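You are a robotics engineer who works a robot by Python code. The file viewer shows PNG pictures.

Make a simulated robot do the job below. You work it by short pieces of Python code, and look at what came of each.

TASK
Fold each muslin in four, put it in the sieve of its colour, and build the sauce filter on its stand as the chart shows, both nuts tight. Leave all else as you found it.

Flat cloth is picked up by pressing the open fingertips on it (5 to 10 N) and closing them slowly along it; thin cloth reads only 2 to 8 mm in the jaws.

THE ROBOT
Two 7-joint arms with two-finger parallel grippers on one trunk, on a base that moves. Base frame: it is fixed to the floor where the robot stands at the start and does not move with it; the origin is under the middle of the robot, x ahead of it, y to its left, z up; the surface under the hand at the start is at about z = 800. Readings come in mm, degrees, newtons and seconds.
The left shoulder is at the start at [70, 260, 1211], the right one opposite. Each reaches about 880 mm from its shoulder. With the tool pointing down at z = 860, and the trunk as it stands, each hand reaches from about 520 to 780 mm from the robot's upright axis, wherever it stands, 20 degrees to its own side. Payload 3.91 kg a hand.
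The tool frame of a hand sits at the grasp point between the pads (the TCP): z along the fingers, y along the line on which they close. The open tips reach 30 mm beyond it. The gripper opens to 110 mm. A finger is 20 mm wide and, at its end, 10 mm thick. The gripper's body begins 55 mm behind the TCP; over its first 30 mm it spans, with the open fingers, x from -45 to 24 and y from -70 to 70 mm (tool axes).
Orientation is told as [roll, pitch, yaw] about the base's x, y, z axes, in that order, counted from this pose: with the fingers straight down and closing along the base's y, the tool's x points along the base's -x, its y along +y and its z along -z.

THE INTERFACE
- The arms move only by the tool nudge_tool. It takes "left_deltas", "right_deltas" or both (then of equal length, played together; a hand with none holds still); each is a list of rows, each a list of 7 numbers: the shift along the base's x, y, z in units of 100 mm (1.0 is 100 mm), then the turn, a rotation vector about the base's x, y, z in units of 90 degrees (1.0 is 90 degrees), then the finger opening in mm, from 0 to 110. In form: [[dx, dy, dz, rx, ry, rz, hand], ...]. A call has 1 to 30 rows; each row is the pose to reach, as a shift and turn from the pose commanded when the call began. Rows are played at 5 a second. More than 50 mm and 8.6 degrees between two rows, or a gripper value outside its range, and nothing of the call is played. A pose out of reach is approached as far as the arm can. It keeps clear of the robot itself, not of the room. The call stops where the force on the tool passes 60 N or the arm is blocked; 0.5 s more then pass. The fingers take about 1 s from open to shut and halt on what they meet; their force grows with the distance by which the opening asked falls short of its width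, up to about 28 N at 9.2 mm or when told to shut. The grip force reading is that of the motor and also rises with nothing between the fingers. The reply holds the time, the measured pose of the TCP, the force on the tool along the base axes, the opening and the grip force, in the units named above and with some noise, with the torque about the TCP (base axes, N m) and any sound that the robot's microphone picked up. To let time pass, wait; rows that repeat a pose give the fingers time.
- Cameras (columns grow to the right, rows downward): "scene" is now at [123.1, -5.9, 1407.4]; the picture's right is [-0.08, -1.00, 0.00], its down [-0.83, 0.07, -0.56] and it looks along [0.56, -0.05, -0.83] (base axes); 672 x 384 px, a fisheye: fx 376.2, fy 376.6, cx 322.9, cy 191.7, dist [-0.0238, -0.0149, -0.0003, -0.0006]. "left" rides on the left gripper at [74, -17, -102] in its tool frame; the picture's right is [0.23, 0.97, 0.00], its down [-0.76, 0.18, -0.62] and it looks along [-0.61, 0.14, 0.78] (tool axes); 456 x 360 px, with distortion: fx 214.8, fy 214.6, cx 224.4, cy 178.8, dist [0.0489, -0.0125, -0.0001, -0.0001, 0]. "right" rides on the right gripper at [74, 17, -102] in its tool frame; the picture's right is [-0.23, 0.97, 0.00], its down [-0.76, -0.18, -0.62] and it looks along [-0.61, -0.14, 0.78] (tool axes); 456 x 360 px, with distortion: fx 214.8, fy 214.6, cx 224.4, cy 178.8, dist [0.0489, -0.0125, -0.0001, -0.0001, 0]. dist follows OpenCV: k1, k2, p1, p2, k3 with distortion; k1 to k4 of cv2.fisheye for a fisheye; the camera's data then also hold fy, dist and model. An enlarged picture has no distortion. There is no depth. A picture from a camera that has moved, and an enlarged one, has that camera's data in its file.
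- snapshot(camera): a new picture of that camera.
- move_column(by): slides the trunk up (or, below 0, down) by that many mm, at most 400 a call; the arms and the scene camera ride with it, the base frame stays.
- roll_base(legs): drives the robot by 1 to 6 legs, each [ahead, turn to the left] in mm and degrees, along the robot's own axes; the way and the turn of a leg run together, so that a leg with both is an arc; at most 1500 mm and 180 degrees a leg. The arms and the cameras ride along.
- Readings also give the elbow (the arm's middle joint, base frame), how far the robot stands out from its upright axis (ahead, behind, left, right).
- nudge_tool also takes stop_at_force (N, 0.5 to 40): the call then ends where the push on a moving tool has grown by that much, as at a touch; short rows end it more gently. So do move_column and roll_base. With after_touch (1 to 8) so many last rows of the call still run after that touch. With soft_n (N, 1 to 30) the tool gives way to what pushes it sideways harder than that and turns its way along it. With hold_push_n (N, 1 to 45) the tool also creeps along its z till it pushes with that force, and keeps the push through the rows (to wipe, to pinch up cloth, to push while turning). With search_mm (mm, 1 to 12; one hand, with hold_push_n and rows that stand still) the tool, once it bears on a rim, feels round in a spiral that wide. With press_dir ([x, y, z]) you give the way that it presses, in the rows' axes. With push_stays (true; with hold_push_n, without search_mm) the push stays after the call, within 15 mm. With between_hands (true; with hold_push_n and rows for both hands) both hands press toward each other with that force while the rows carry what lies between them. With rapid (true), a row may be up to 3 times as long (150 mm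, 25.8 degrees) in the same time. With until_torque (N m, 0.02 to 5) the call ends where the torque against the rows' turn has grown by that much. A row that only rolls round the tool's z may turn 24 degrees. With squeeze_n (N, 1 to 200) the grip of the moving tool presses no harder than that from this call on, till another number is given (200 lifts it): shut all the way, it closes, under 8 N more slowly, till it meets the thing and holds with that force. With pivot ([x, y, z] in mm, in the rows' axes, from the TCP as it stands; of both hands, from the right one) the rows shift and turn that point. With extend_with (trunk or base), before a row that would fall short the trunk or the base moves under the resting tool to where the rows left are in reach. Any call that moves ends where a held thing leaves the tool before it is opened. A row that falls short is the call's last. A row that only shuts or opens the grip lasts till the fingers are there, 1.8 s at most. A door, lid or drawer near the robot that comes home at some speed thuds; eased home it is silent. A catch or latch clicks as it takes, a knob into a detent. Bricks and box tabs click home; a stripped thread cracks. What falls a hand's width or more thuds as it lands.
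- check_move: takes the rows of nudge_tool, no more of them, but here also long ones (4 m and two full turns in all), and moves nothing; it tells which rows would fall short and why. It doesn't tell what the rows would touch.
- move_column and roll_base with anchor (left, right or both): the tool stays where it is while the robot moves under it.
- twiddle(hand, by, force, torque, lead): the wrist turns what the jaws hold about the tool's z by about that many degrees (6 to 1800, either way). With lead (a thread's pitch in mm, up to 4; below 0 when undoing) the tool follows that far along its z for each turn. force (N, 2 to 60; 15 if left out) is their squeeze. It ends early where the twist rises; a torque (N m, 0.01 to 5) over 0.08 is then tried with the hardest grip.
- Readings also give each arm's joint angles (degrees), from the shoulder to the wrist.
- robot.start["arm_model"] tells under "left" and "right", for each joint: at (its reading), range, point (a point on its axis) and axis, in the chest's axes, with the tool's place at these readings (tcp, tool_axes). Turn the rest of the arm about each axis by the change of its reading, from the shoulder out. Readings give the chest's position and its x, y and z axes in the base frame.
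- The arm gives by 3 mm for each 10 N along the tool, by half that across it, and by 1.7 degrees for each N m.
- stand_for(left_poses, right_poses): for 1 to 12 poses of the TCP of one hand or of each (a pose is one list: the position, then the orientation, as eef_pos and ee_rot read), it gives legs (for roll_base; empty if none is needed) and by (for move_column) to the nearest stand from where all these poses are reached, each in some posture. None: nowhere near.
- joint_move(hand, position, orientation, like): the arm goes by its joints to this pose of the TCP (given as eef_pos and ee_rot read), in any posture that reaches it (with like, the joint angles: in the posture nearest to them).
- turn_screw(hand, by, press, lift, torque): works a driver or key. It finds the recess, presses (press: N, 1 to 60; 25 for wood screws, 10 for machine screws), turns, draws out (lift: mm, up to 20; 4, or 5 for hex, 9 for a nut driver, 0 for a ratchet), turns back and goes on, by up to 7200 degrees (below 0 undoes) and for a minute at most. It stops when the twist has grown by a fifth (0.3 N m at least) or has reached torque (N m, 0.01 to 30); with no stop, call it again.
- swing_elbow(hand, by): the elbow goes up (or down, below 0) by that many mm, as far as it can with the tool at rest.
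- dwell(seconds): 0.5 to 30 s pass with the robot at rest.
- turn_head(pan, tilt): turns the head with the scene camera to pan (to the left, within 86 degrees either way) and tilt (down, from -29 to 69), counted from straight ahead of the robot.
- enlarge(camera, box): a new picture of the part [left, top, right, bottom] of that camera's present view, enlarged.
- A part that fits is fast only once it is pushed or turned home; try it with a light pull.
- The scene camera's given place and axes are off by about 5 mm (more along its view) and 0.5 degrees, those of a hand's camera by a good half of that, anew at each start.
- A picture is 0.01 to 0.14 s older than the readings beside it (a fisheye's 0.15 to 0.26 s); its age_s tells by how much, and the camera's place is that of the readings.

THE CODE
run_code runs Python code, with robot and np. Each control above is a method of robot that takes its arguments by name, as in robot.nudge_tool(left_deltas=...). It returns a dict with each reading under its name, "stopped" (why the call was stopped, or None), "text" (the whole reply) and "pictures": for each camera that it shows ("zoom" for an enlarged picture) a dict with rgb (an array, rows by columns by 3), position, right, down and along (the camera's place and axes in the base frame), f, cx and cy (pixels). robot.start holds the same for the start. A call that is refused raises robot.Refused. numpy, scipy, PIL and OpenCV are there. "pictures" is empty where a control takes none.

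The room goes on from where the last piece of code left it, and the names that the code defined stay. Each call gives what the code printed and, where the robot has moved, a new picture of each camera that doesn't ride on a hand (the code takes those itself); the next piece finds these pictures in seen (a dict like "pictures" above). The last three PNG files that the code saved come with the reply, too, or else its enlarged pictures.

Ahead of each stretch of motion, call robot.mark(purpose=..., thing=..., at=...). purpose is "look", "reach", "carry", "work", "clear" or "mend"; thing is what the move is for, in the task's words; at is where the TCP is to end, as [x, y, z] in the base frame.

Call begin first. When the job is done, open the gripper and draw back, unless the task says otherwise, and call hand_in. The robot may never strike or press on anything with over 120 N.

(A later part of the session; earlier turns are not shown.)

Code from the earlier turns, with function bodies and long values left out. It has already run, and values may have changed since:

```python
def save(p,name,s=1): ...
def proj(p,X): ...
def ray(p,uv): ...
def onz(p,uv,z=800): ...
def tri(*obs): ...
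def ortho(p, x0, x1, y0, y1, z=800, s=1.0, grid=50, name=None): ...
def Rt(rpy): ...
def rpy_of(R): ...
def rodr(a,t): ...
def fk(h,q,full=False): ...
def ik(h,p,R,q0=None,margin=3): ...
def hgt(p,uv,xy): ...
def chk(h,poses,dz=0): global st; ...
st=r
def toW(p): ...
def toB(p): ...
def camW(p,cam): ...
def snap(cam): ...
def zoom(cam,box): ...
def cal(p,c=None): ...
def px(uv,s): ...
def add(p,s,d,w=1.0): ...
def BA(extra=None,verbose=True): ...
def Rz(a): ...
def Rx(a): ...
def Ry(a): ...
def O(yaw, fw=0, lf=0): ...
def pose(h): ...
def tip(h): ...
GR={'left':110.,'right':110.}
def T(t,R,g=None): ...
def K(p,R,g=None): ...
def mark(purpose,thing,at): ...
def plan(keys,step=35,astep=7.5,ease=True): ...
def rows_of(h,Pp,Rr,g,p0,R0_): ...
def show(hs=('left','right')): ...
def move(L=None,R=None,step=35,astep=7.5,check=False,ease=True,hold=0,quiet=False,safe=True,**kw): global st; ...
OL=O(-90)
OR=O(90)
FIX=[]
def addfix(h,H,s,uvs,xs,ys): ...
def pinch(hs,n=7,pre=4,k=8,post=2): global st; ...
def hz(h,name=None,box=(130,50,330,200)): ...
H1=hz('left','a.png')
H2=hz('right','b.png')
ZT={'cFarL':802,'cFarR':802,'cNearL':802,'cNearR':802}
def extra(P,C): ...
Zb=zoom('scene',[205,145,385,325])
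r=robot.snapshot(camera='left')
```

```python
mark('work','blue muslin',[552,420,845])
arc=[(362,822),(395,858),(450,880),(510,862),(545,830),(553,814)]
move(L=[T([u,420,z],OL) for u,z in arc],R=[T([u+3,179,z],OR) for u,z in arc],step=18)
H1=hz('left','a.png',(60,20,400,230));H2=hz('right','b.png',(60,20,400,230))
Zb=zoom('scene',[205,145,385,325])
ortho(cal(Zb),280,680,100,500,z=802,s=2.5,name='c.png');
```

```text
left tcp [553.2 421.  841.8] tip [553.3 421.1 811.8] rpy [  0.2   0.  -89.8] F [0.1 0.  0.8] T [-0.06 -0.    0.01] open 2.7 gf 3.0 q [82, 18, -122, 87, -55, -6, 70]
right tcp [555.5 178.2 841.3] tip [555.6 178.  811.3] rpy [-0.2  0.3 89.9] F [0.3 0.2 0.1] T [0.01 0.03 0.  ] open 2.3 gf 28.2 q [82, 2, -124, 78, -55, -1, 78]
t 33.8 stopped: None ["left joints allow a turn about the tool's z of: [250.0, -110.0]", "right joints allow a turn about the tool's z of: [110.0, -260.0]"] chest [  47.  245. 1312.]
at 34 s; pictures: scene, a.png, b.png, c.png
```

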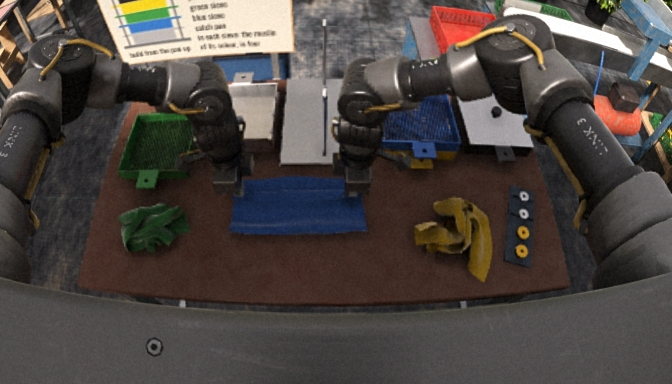

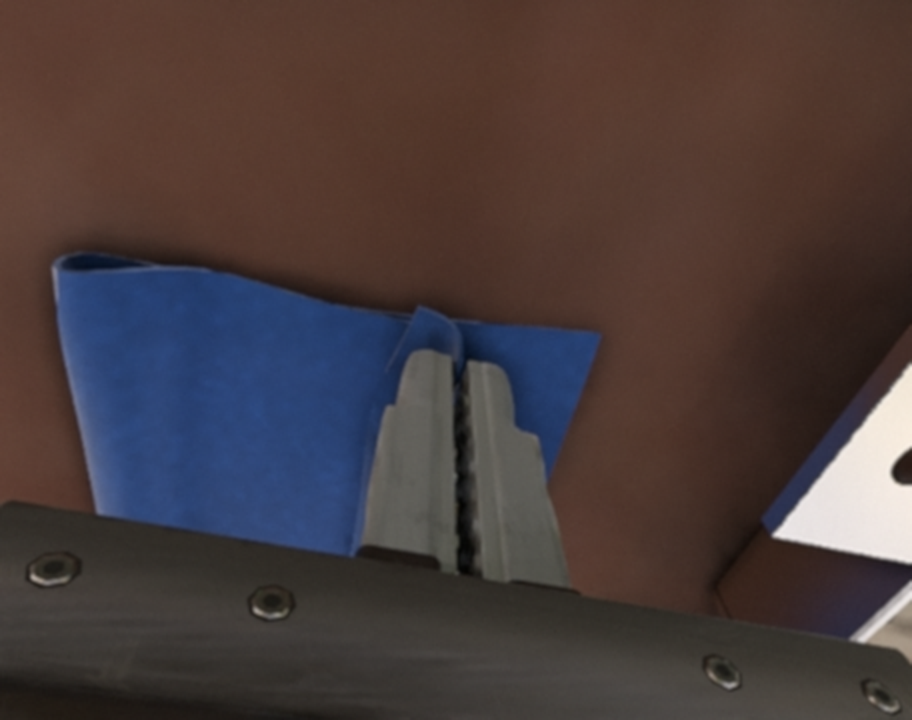

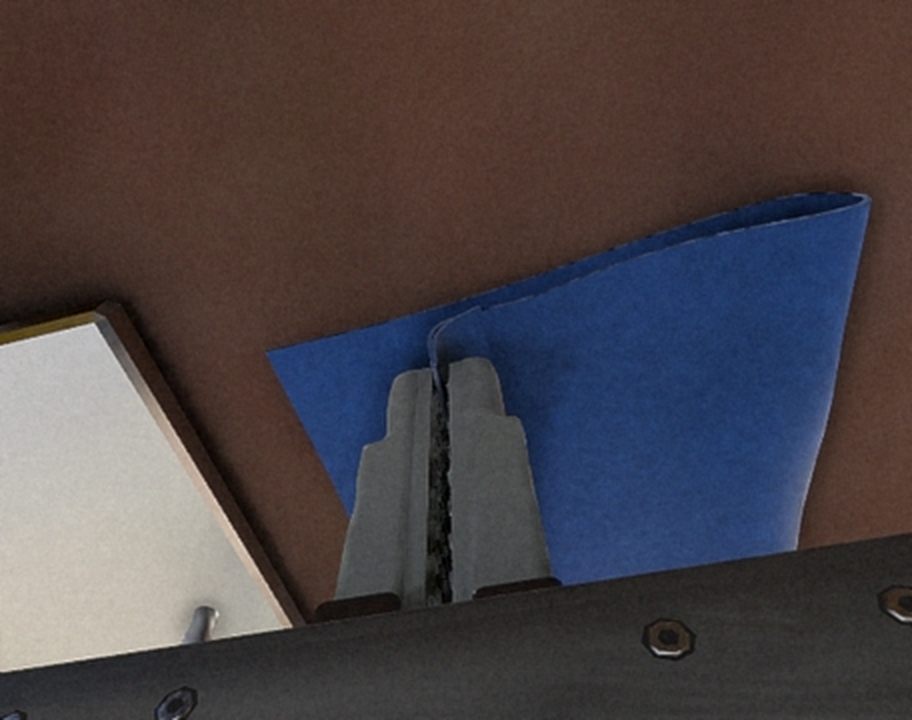

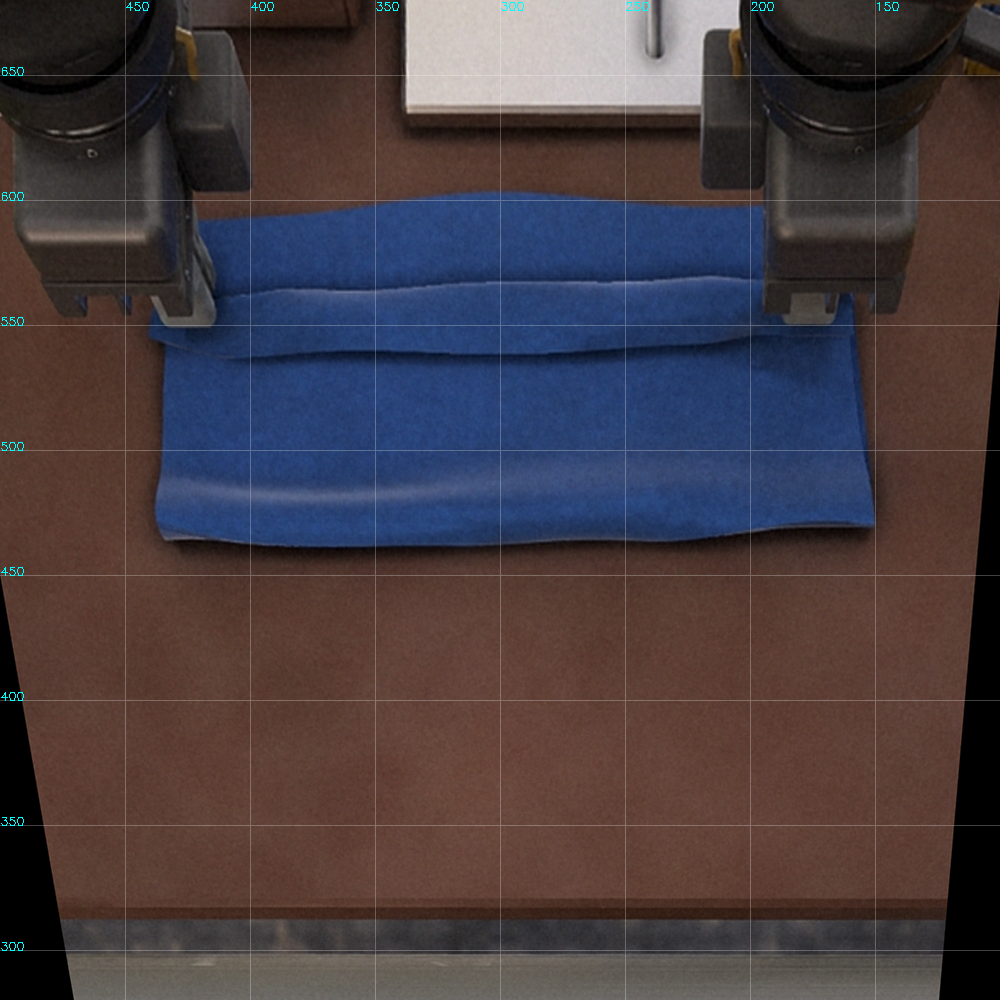

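```python
mark('clear','blue muslin',[555,420,885])
move(L=[T([553,421,814],OL,34),T([556,421,855],OL,44)],R=[T([556,178,814],OR,34),T([558,176,855],OR,44)],step=[10,15])
H1=hz('left','a.png',(60,20,400,230));H2=hz('right','b.png',(60,20,400,230))
Zb=zoom('scene',[205,145,385,325])
ortho(cal(Zb),280,680,100,500,z=802,s=2.5,name='c.png');
```

```text
left tcp [555.3 421.4 884.6] tip [555.3 421.4 854.6] rpy [ -0.1  -0.  -89.7] F [ 0.1 -0.1  0. ] T [0.   0.02 0.01] open 42.6 gf 0.1 q [86, 20, -120, 92, -59, -4, 73]
right tcp [558.  175.9 885.1] tip [557.9 175.8 855.1] rpy [ 0.2  0.2 90.1] F [-0.1 -0.3 -0.3] T [ 0.05  0.01 -0.01] open 44.1 gf 0.2 q [87, 4, -121, 83, -59, 1, 80]
t 35.3 stopped: None ["left joints allow a turn about the tool's z of: [250.0, -110.0]", "right joints allow a turn about the tool's z of: [100.0, -260.0]"] chest [  47.  245. 1312.]
at 35 s; pictures: scene, a.png, b.png, c.png
```

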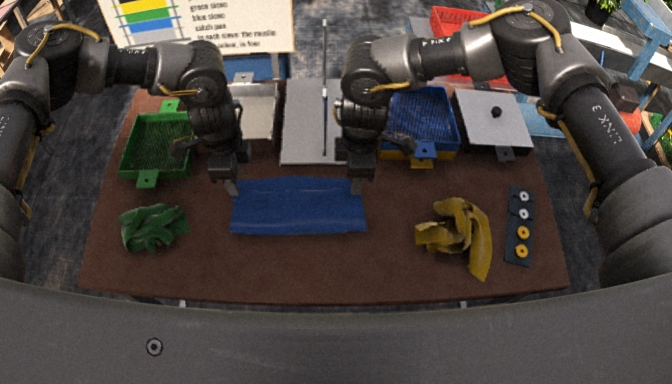

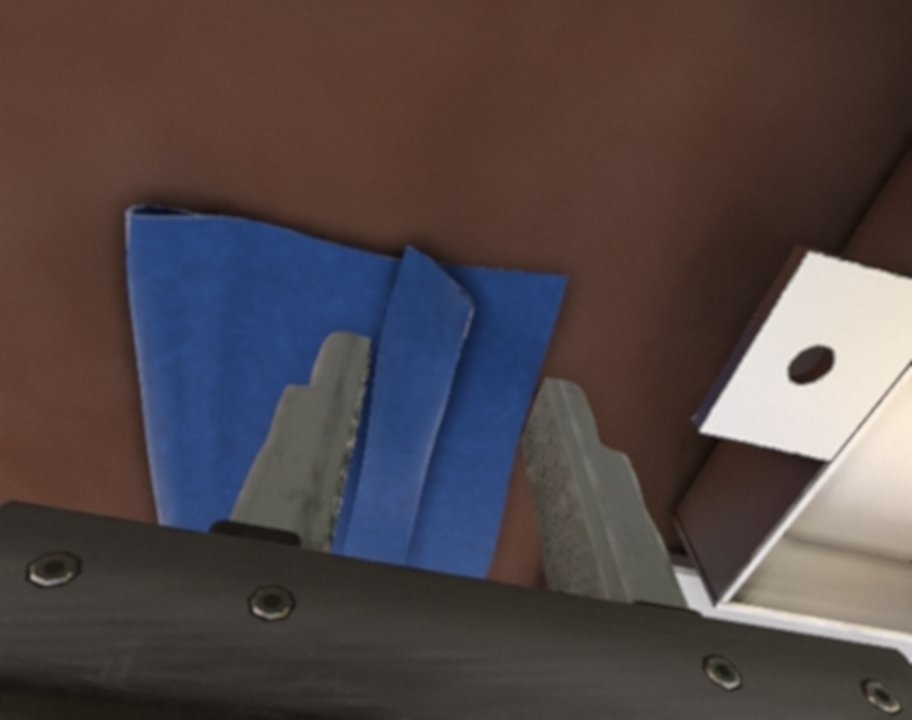

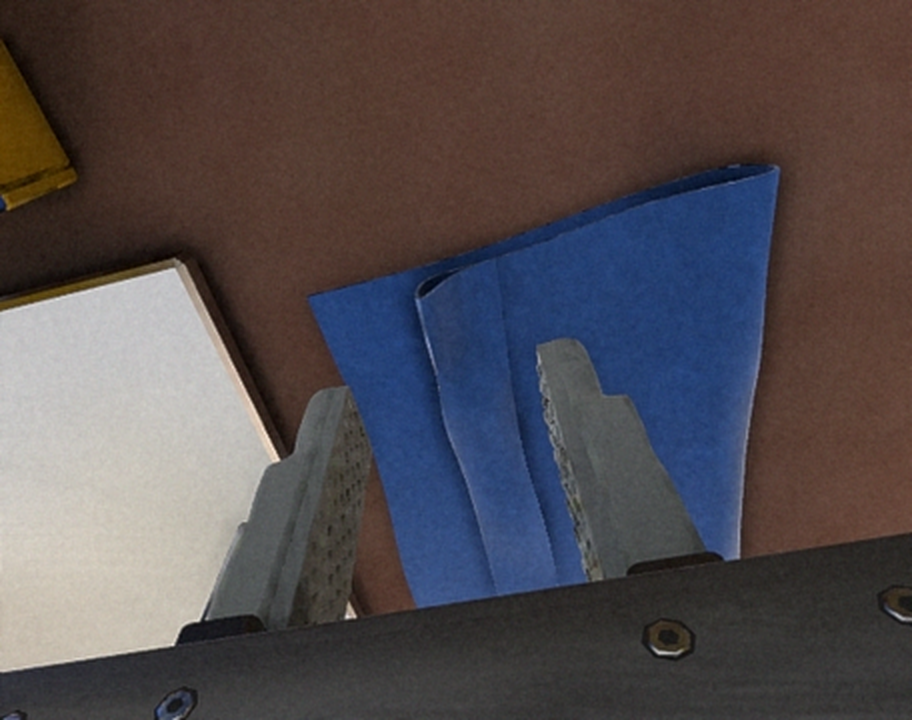

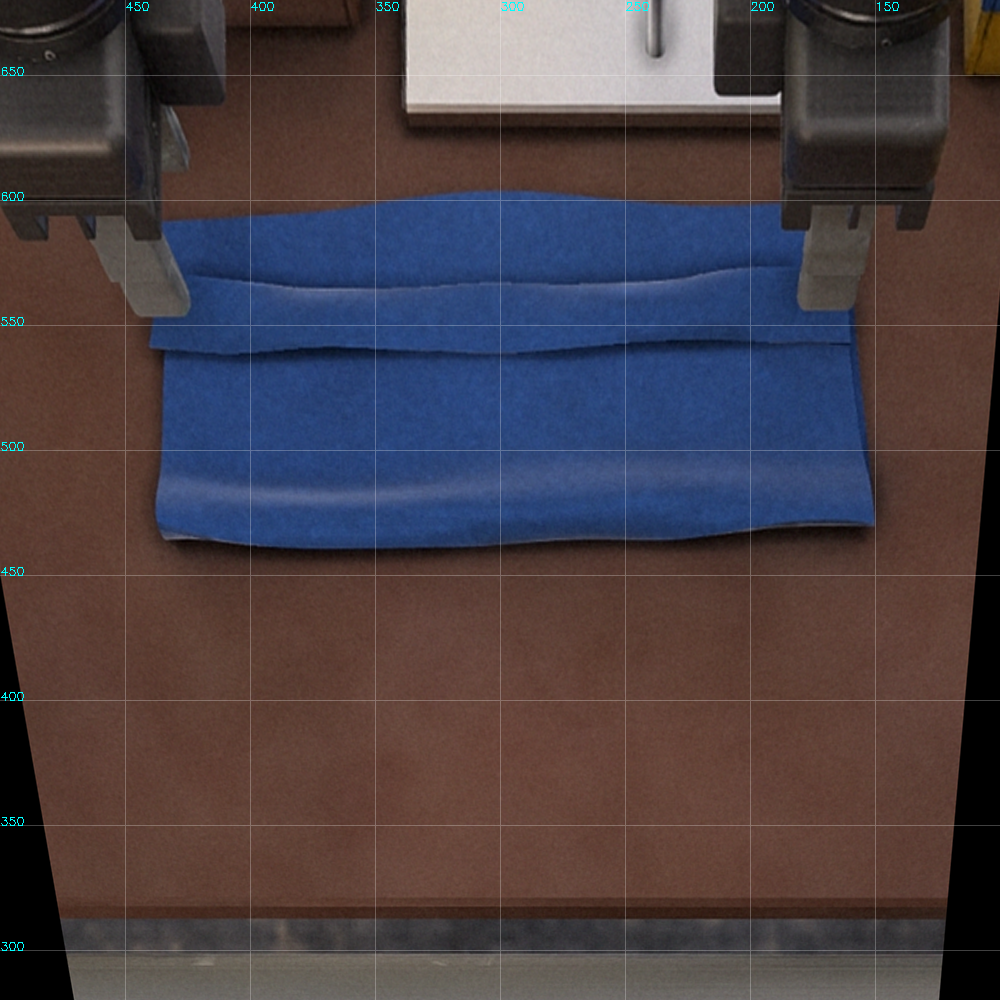

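```python
def sc(p,u,v,z=802): return (cal(p),proj(cal(p),[u,v,z])[0])
print('flapL',tri(sc(Zb,541.5,440.4),(cal(H1),px((408,246),2))))
print('flapR',tri(sc(Zb,542.5,160),(cal(H2),px((496,258),2))))
print('foldR',tri(sc(Zb,470,150.4),(cal(H2),px((779,168),2))))
print('farL',onz(cal(H1),px((567,275),2),802),'farR',onz(cal(H2),px((308,296),2),802))
save(hz('right',None,(190,60,340,170)),'a.png',2);save(hz('left',None,(90,70,270,190)),'b.png',2)
```

```text
flapL (array([538.3, 439.2, 807.1]), [0.5, 0.5])
flapR (array([540.1, 160.5, 806.2]), [0.0, 0.0])
foldR (array([465.3, 152.1, 812.9]), [0.3, 0.3])
farL [588.52754181 441.26806353 802.        ] farR [599.00344303 160.00497739 802.        ]
at 35 s; pictures: a.png, b.png
```

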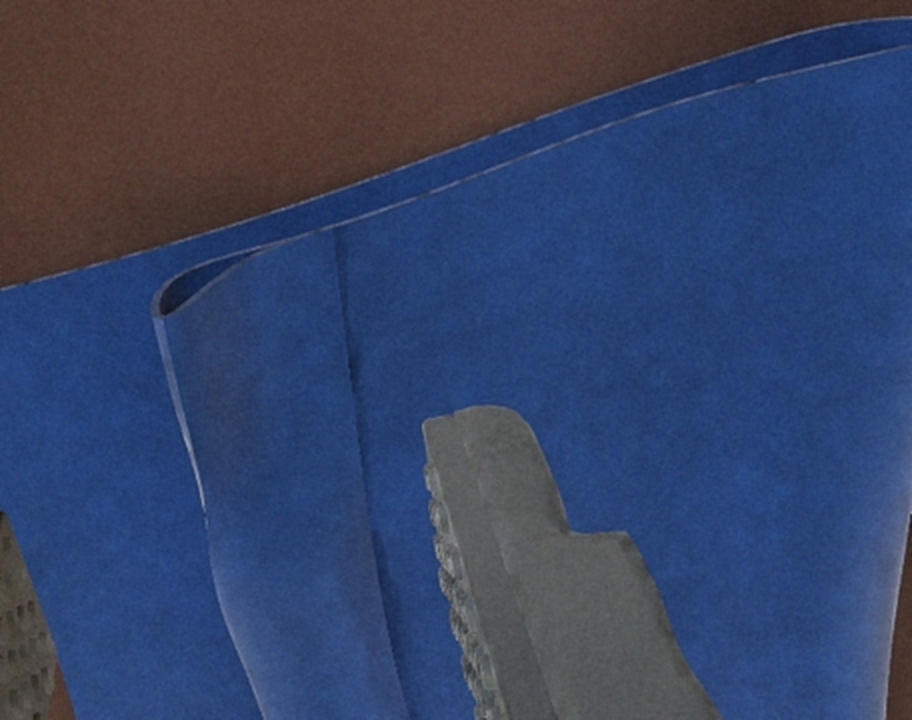

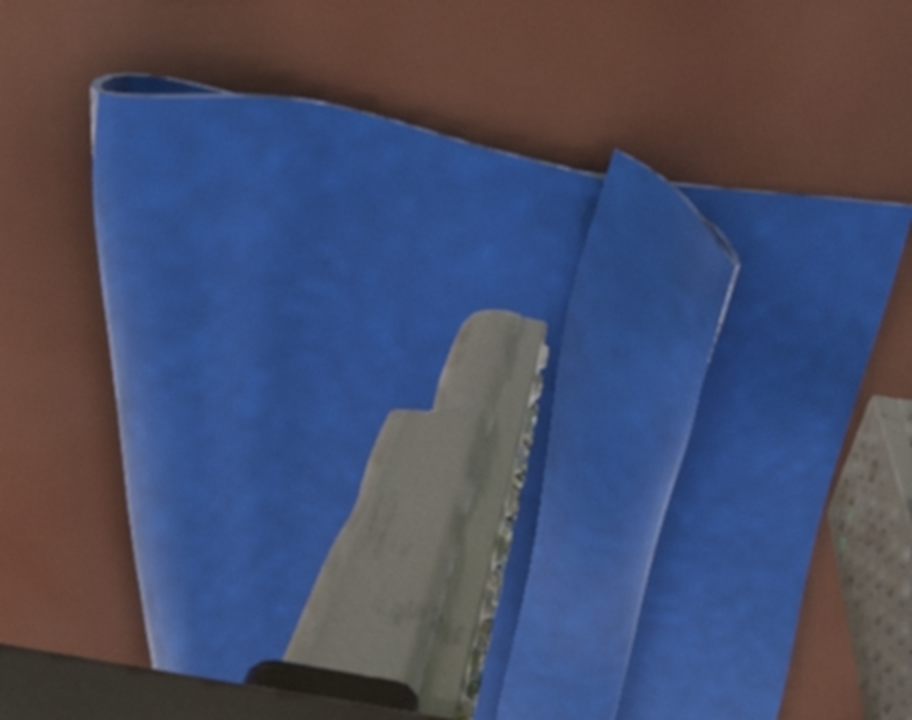

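```python
mark('mend','blue muslin',[580,390,835])
move(L=[T([563,392,825],OL,66),T([563,390,804.6],OL,66)],R=[T([566,190,825],OR,66),T([566,190,804.6],OR,66)],step=[15,7],hold=1)
H1=hz('left','a.png',(90,50,360,220));H2=hz('right','b.png',(90,50,360,220))
```

```text
left tcp [563.9 389.5 834.8] tip [563.8 389.5 804.8] rpy [ -0.2   0.  -90.3] F [ 0.  -0.3  0.4] T [0.03 0.01 0.  ] open 65.7 gf 0.0 q [81, 13, -122, 81, -55, -4, 70]
right tcp [566.5 190.2 834. ] tip [566.5 190.2 804. ] rpy [-0.1 -0.1 90.1] F [ 0.1 -0.2  0.1] T [0.03 0.01 0.  ] open 65.5 gf 0.0 q [81, -1, -125, 73, -54, 1, 76]
t 37.1 stopped: None ["left joints allow a turn about the tool's z of: [250.0, -120.0]", "right joints allow a turn about the tool's z of: [120.0, -260.0]"] chest [  47.  245. 1312.]
at 37 s; pictures: scene, a.png, b.png
```

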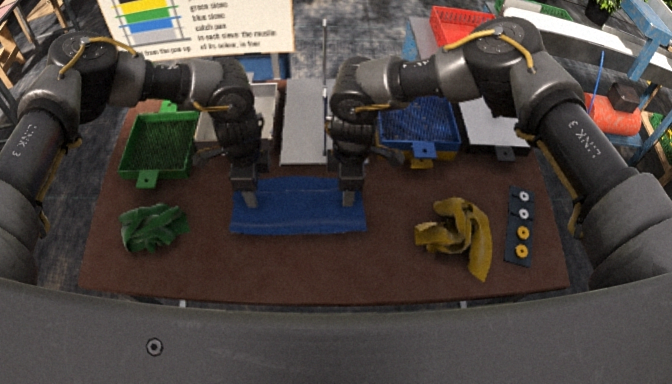

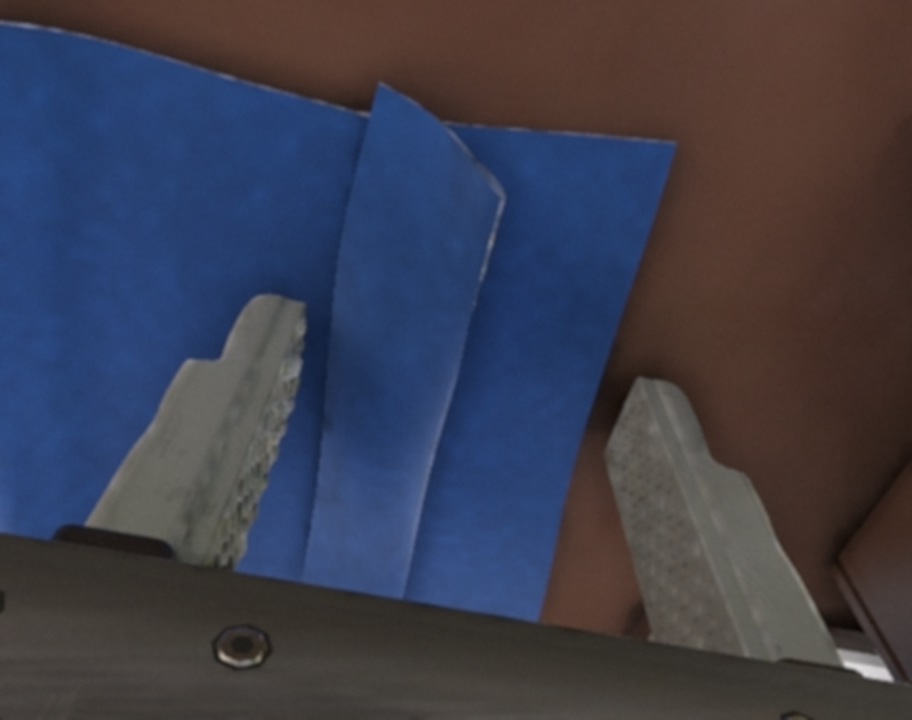

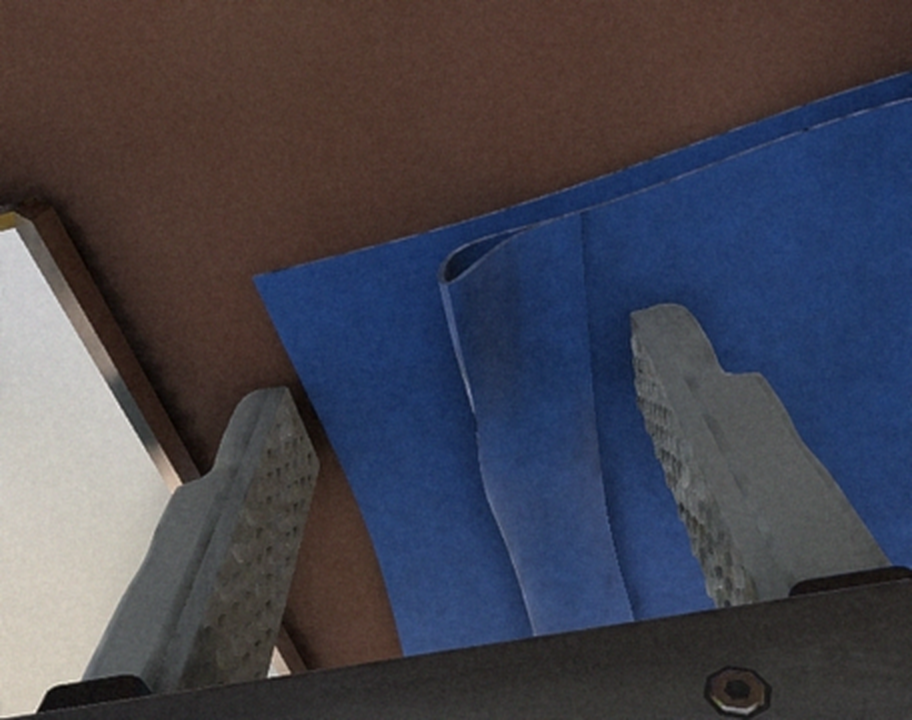

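```python
mark('mend','blue muslin',[588,390,834])
move(L=[T([588,390,804.2],OL,30)],R=[T([591,190,804.2],OR,30)],step=5,ease=False)
H1=hz('left','a.png',(90,50,360,220));H2=hz('right','b.png',(90,50,360,220))
Zb=zoom('scene',[205,145,385,325])
ortho(cal(Zb),420,660,100,500,z=802,s=2.5,name='c.png');
```

```text
left tcp [587.4 390.2 834.1] tip [587.3 390.2 804.1] rpy [ -0.1   0.  -89.8] F [ 0.  -0.1  0.1] T [0.   0.   0.01] open 30.2 gf 0.1 q [81, 11, -122, 75, -55, -1, 66]
right tcp [590.8 190.  834.4] tip [590.8 190.  804.4] rpy [ 0.  -0.1 90. ] F [-0.1 -0.   0.4] T [0.01 0.03 0.  ] open 30.2 gf 0.0 q [81, -2, -125, 65, -54, 5, 72]
t 38.4 stopped: None ["left joints allow a turn about the tool's z of: [250.0, -120.0]", "right joints allow a turn about the tool's z of: [130.0, -260.0]"] chest [  47.  245. 1312.]
at 38 s; pictures: scene, a.png, b.png, c.png
```

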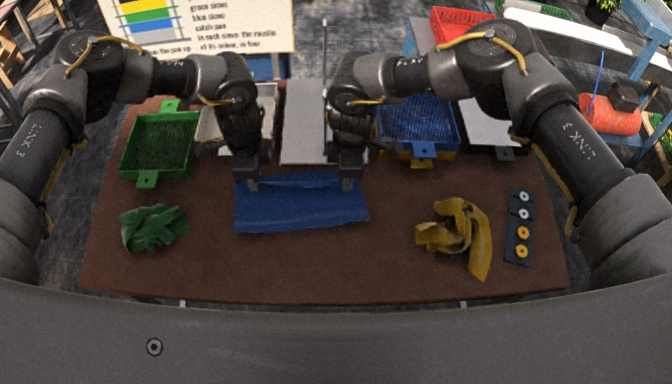

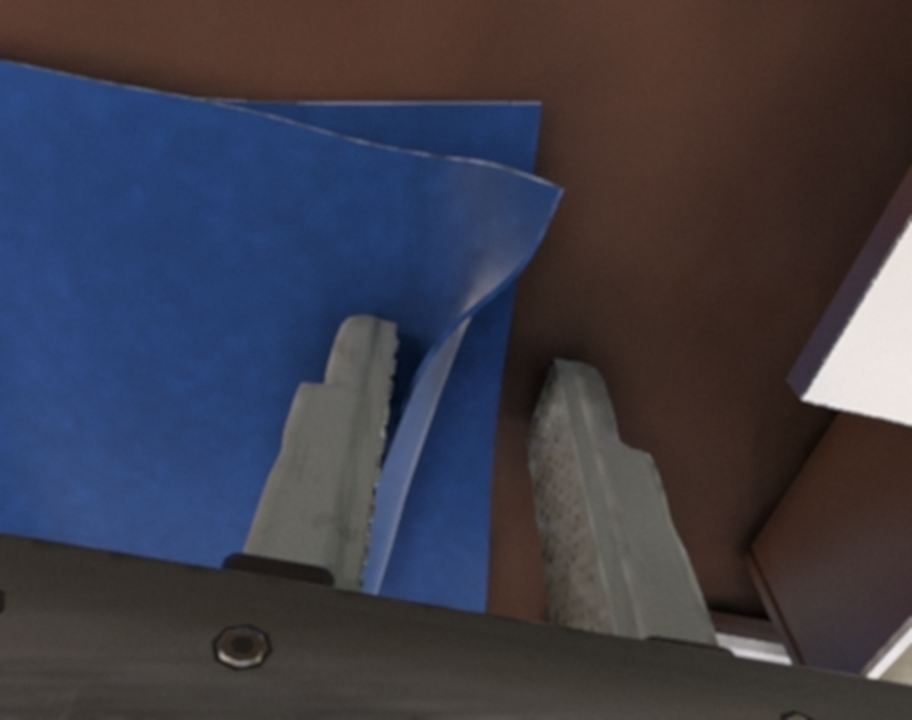

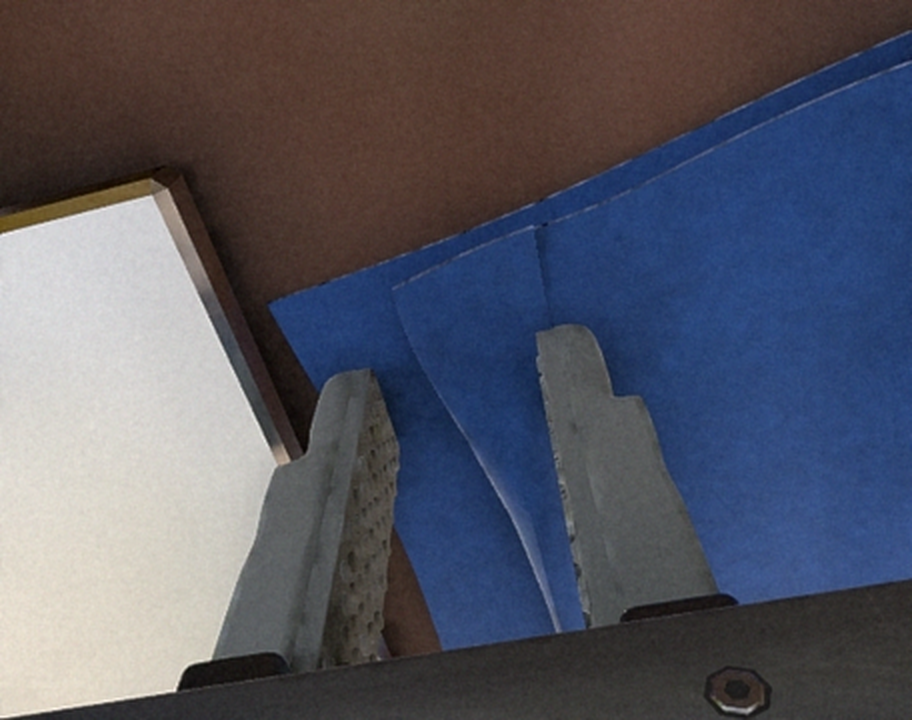

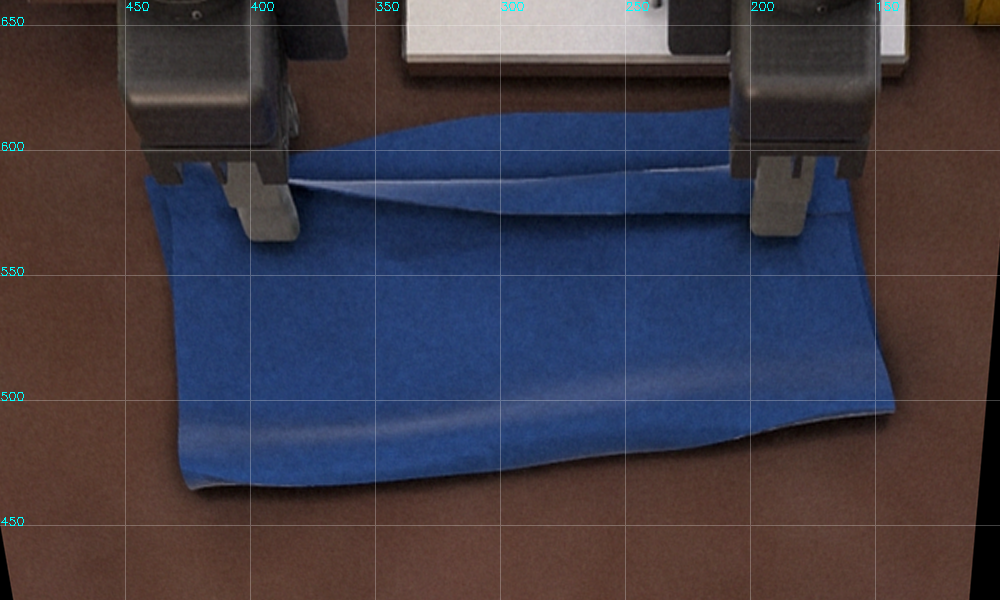

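```python
mark('mend','blue muslin',[600,320,835])
move(L=[T([598,360,805],OL,24),T([603,322,805],OL,24)],R=[T([596,186,804.6],OR,22),T([602,180,805.2],OR,15)],step=8,ease=False)
H1=hz('left','a.png',(90,50,360,220));H2=hz('right','b.png',(90,50,360,220))
Zb=zoom('scene',[205,145,385,325])
ortho(cal(Zb),420,660,100,500,z=802,s=2.5,name='c.png');
```

```text
left tcp [603.  321.1 835. ] tip [603.1 321.  805. ] rpy [  0.3   0.  -90.4] F [0.  0.2 0.2] T [-0.03  0.02  0.01] open 24.4 gf 0.0 q [79, 1, -120, 64, -58, 3, 66]
right tcp [601.9 179.6 835.2] tip [601.8 179.7 805.2] rpy [ 0.2 -0.1 90. ] F [ 0.  -0.1  0.6] T [0.03 0.03 0.  ] open 16.4 gf 0.1 q [81, -2, -126, 63, -54, 7, 70]
t 40.6 stopped: None ["left joints allow a turn about the tool's z of: [250.0, -130.0]", "right joints allow a turn about the tool's z of: [130.0, -250.0]"] chest [  47.  245. 1312.]
at 41 s; pictures: scene, a.png, b.png, c.png
```

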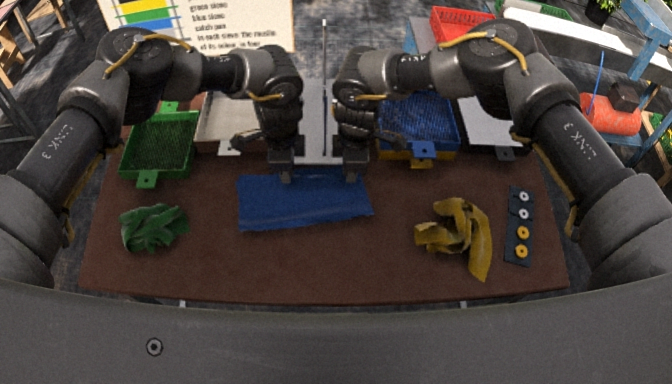

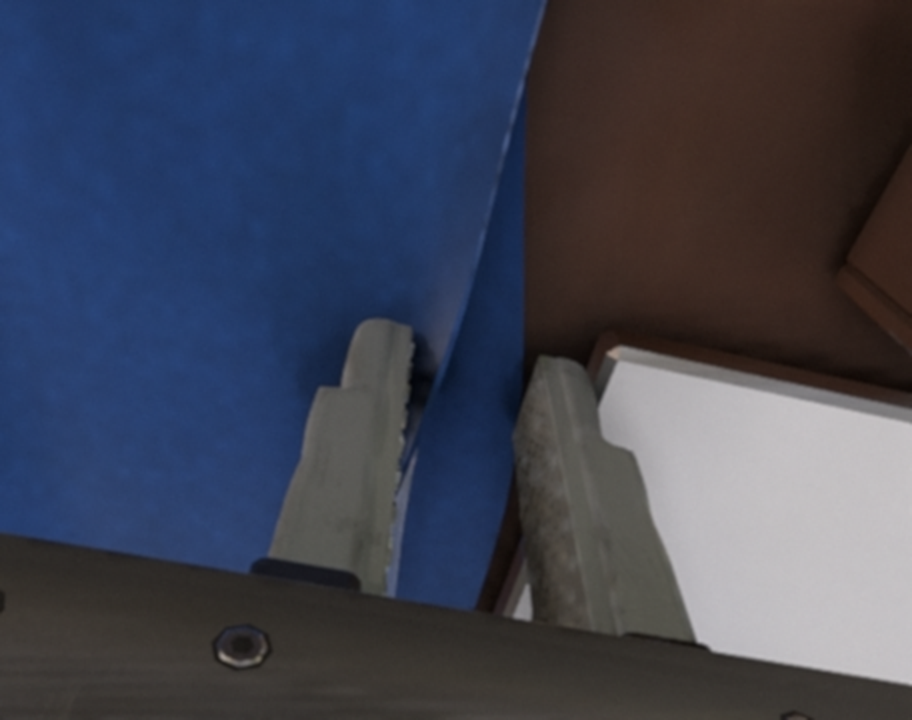

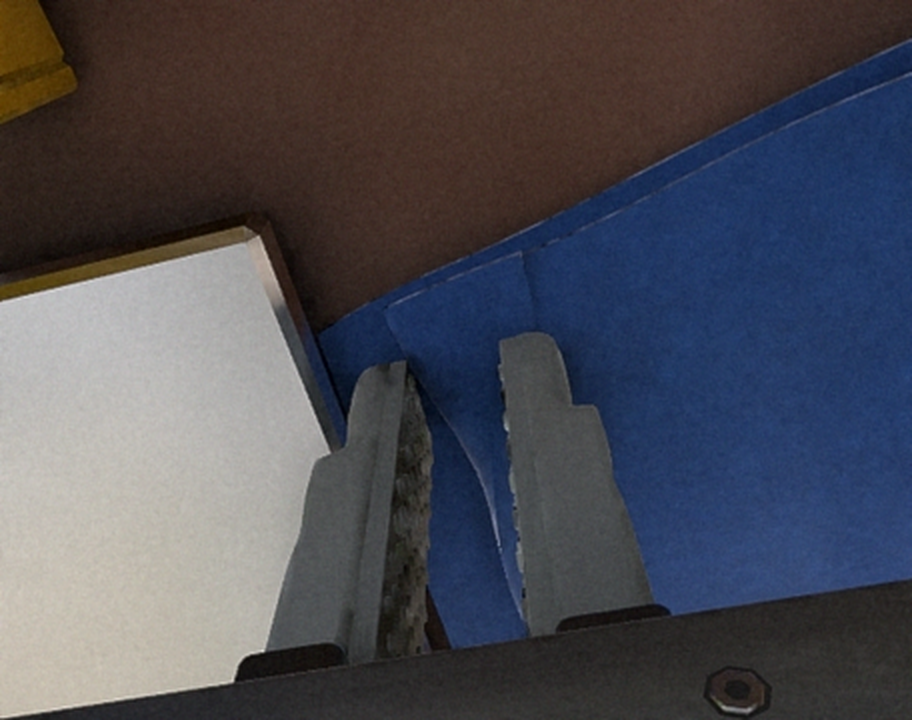

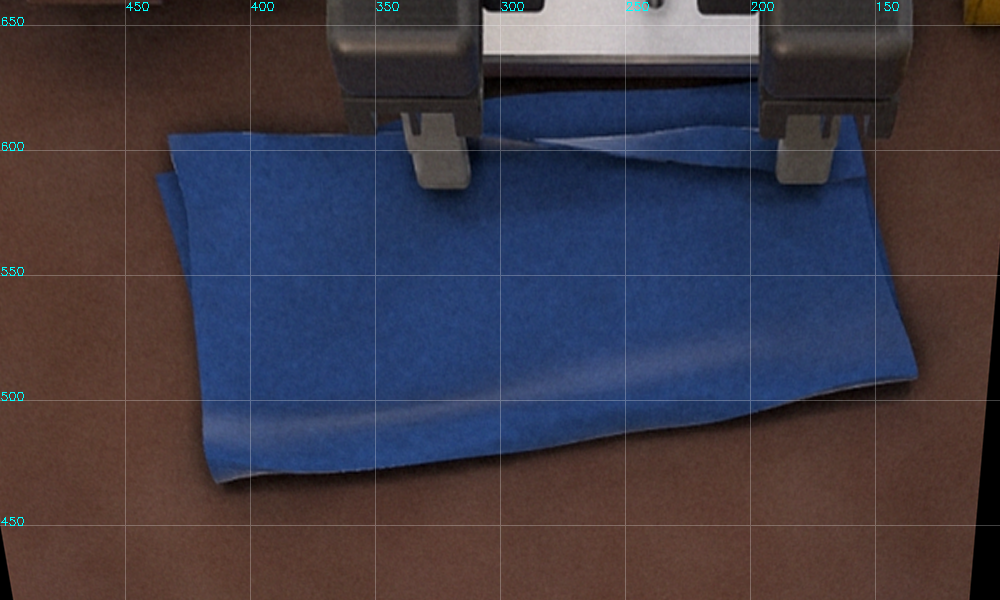

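```python
mark('clear','blue muslin',[500,150,910])
move(R=[T([601,178,825],OR,24),T([560,150,875],O(70),36),T([500,140,885],O(45,10),40)],step=[12,30,30])
Zb=zoom('scene',[205,145,385,325])
ortho(cal(Zb),420,660,100,500,z=802,s=2.5,name='c.png');
```

```text
right tcp [494.4 140.2 914.6] tip [499.6 140.1 885.1] rpy [-7.2 -7.  45.5] F [-0.1  0.1  0.2] T [-0.    0.01  0.  ] open 39.5 gf 0.0 q [86, 13, -114, 110, -69, -22, 142]
t 42.9 stopped: None ["right joints allow a turn about the tool's z of: [30.0, -320.0]"] chest [  47.  245. 1312.]
at 43 s; pictures: scene, c.png
```

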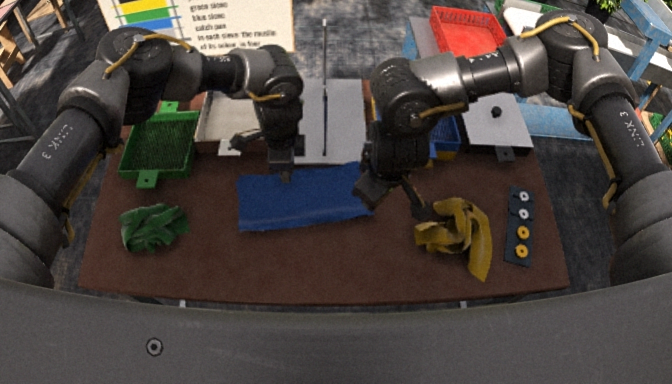

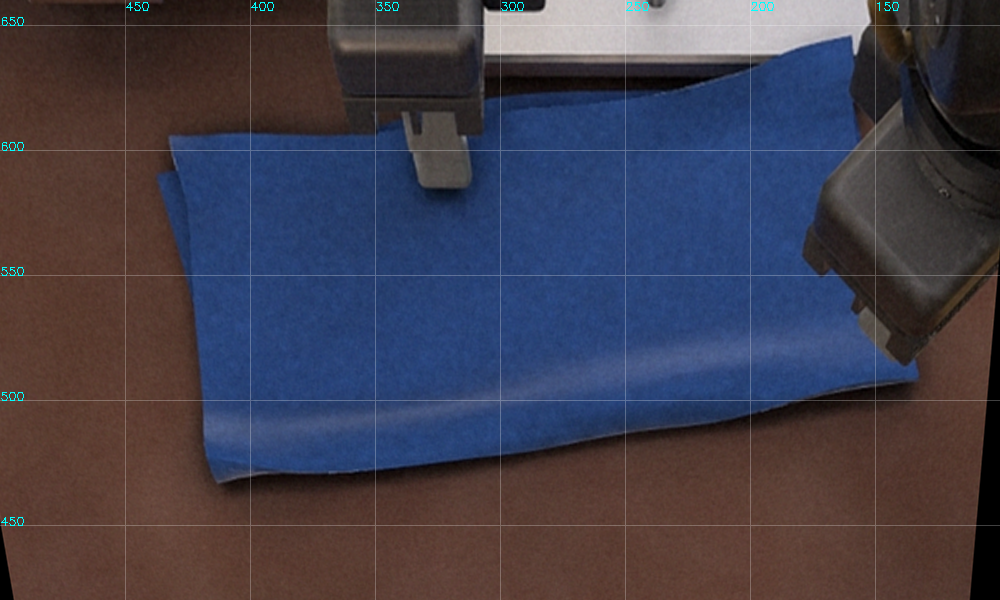

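```python
for fw in (10,20):
  for ry in (8,20):
    print(fw,ry,end=' ')
    move(L=[T([600,322,840],O(-100)),T([598,310,850],O(-150)),T([603,294,830],O(-172)),T([603,294,804],O(-172))],
     R=[T([490,170,880],O(40,10)),T([490,240,855],O(25,fw)),T([497,277,830],Rz(ry)@O(0,fw)),T([497,277,804],Rz(ry)@O(0,fw))],check=True)
```

```text
10 8 13 rows: every row is in reach
10 20 13 rows: every row is in reach
20 8 13 rows: every row is in reach
20 20 13 rows: every row is in reach
at 43 s; pictures: scene
```

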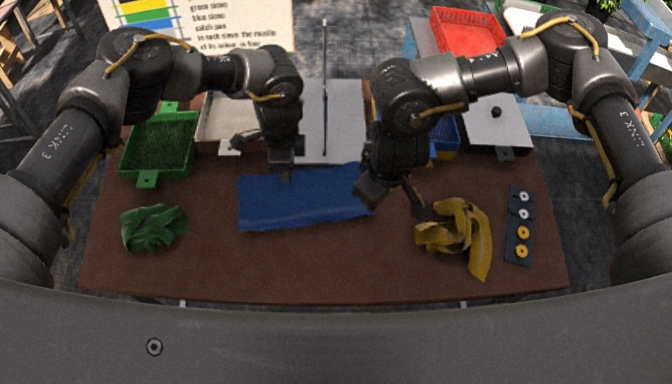

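```python
OLf=O(-172);ORn=Rz(10)@O(0,15)
mark('reach','blue muslin',[603,294,845])
move(L=[T([599,324,828],O(-95),26),T([596,322,838],O(-165),32),T([602,295,828],OLf),T([602,294,815],OLf)],
     R=[T([490,160,880],O(40,12),36),T([488,235,855],Rz(15)@O(0,17),32),T([496,276,830],ORn),T([497,277,818],ORn)],step=[20,30,20,12])
H1=hz('left','a.png',(60,20,400,230));H2=hz('right','b.png',(60,20,400,230))
```

```text
left tcp [602.4 294.6 844.9] tip [602.3 294.6 814.9] rpy [   0.    -0.3 -171.8] F [ 0.1 -0.2  0.3] T [0.03 0.01 0.01] open 30.2 gf 0.0 q [82, -4, -127, 63, -54, 9, -9]
right tcp [490.1 275.6 846.8] tip [497.8 277.  817.8] rpy [ -0.  -15.1  10.1] F [-0.2  0.3  0.7] T [-0.03 -0.    0.  ] open 32.3 gf 0.0 q [69, -4, -105, 87, -73, -36, 169]
t 46.5 stopped: None ["left joints allow a turn about the tool's z of: [170.0, -210.0]", "right joints allow a turn about the tool's z of: [10.0, -360.0]"] chest [  47.  245. 1312.]
at 47 s; pictures: scene, a.png, b.png
```

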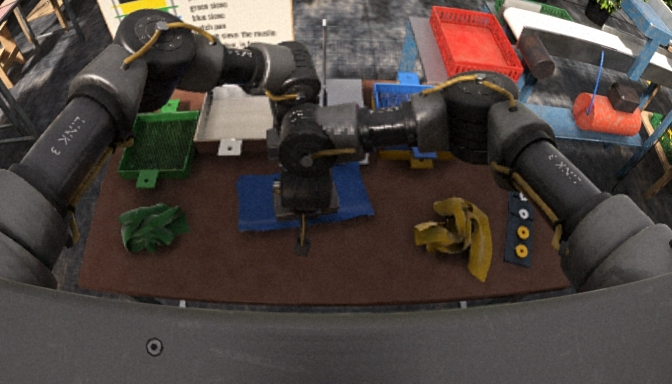

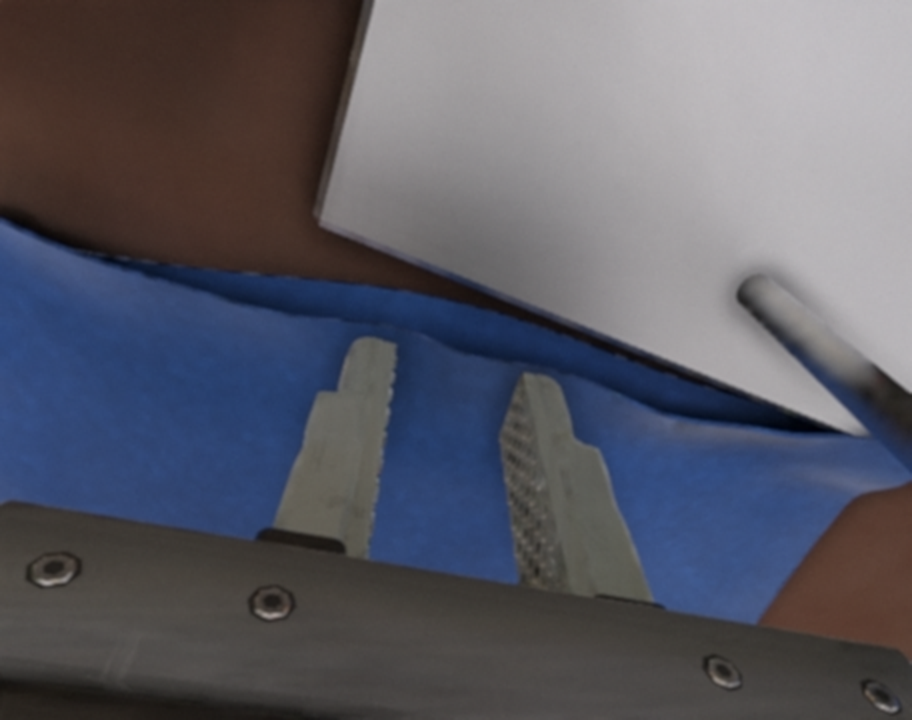

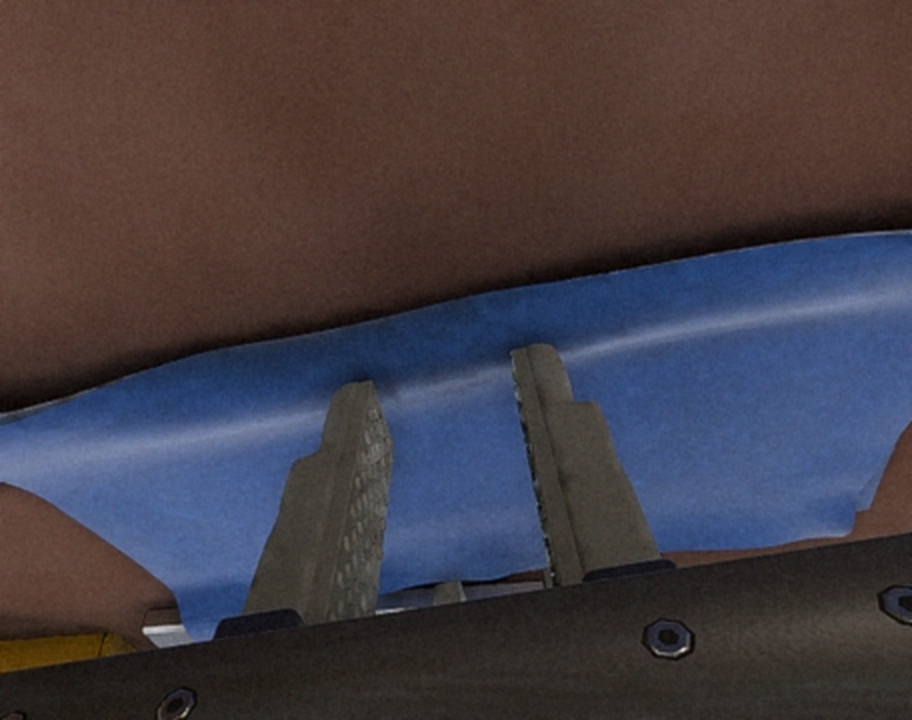

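```python
def pinch(hs,n=7,pre=3,steps=None):
    global st
    kw={}
    for h in hs:
        g0=GR[h];kw[h+'_deltas']=[[0,0,0,0,0,0,float(g)] for g in [g0]*pre+[g0+(13-g0)*f for f in (steps or (1/3,2/3,1))]+[0]]
    st=robot.nudge_tool(hold_push_n=n,**kw)
    for h in hs: GR[h]=0.
    show(hs)
mark('work','blue muslin',[600,294,834])
move(L=[T([600,294,804.5],OLf)],R=[T([497,277,807],ORn)],step=6,ease=False,quiet=True)
pinch(['left','right'])
H1=hz('left','a.png',(60,20,400,230));H2=hz('right','b.png',(60,20,400,230))
```

```text
left tcp [599.6 293.6 832.2] tip [599.8 293.6 802.2] rpy [   0.     0.4 -172. ] F [-0.3  0.6  7.2] T [0.01 0.   0.01] open 1.7 gf 27.9 q [81, -5, -128, 62, -53, 8, -10]
right tcp [490.  276.3 833.2] tip [497.6 277.6 804.2] rpy [ -0.1 -14.9  10.1] F [ 0.2 -0.8  7.3] T [-0.02  0.    0.  ] open 3.6 gf 4.0 q [67, -4, -105, 85, -71, -36, 167]
t 54.4 stopped: None ["left joints allow a turn about the tool's z of: [170.0, -220.0]", "right joints allow a turn about the tool's z of: [10.0, -360.0]"] chest [  45.  245. 1312.]
at 54 s; pictures: scene, a.png, b.png
```

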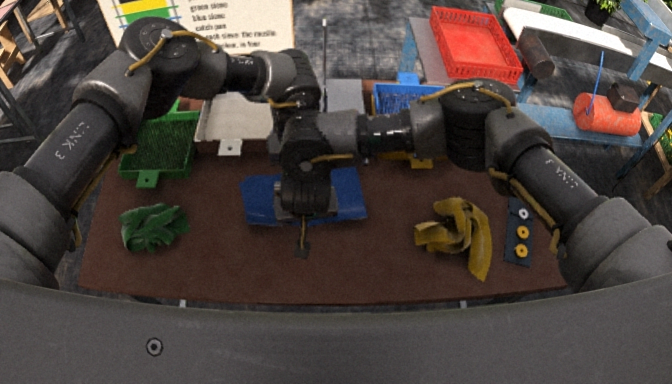

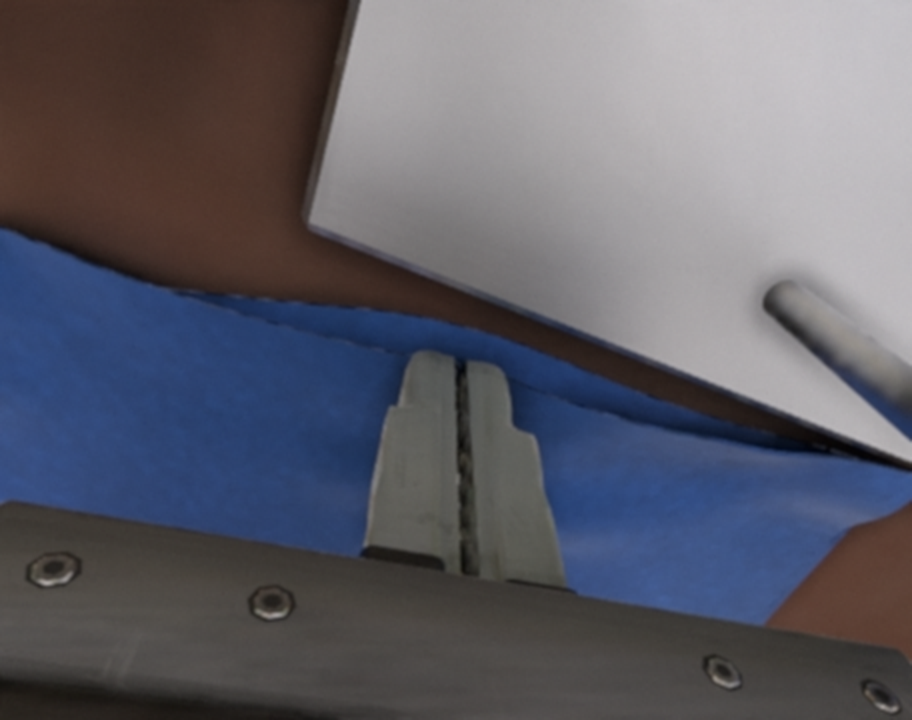

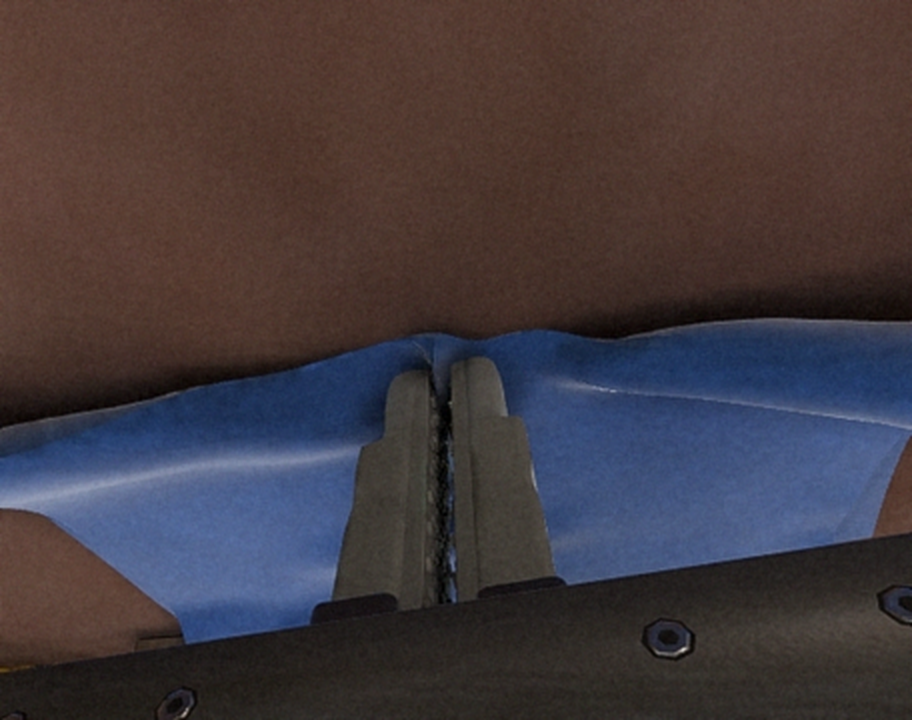

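```python
H1=hz('left','a.png',(190,100,270,165));H2=hz('right','b.png',(185,100,265,165))
Zb=zoom('scene',[205,145,385,325])
ortho(cal(Zb),420,660,100,500,z=802,s=2.5,name='c.png');
```

```text
at 54 s; pictures: a.png, b.png, c.png
```

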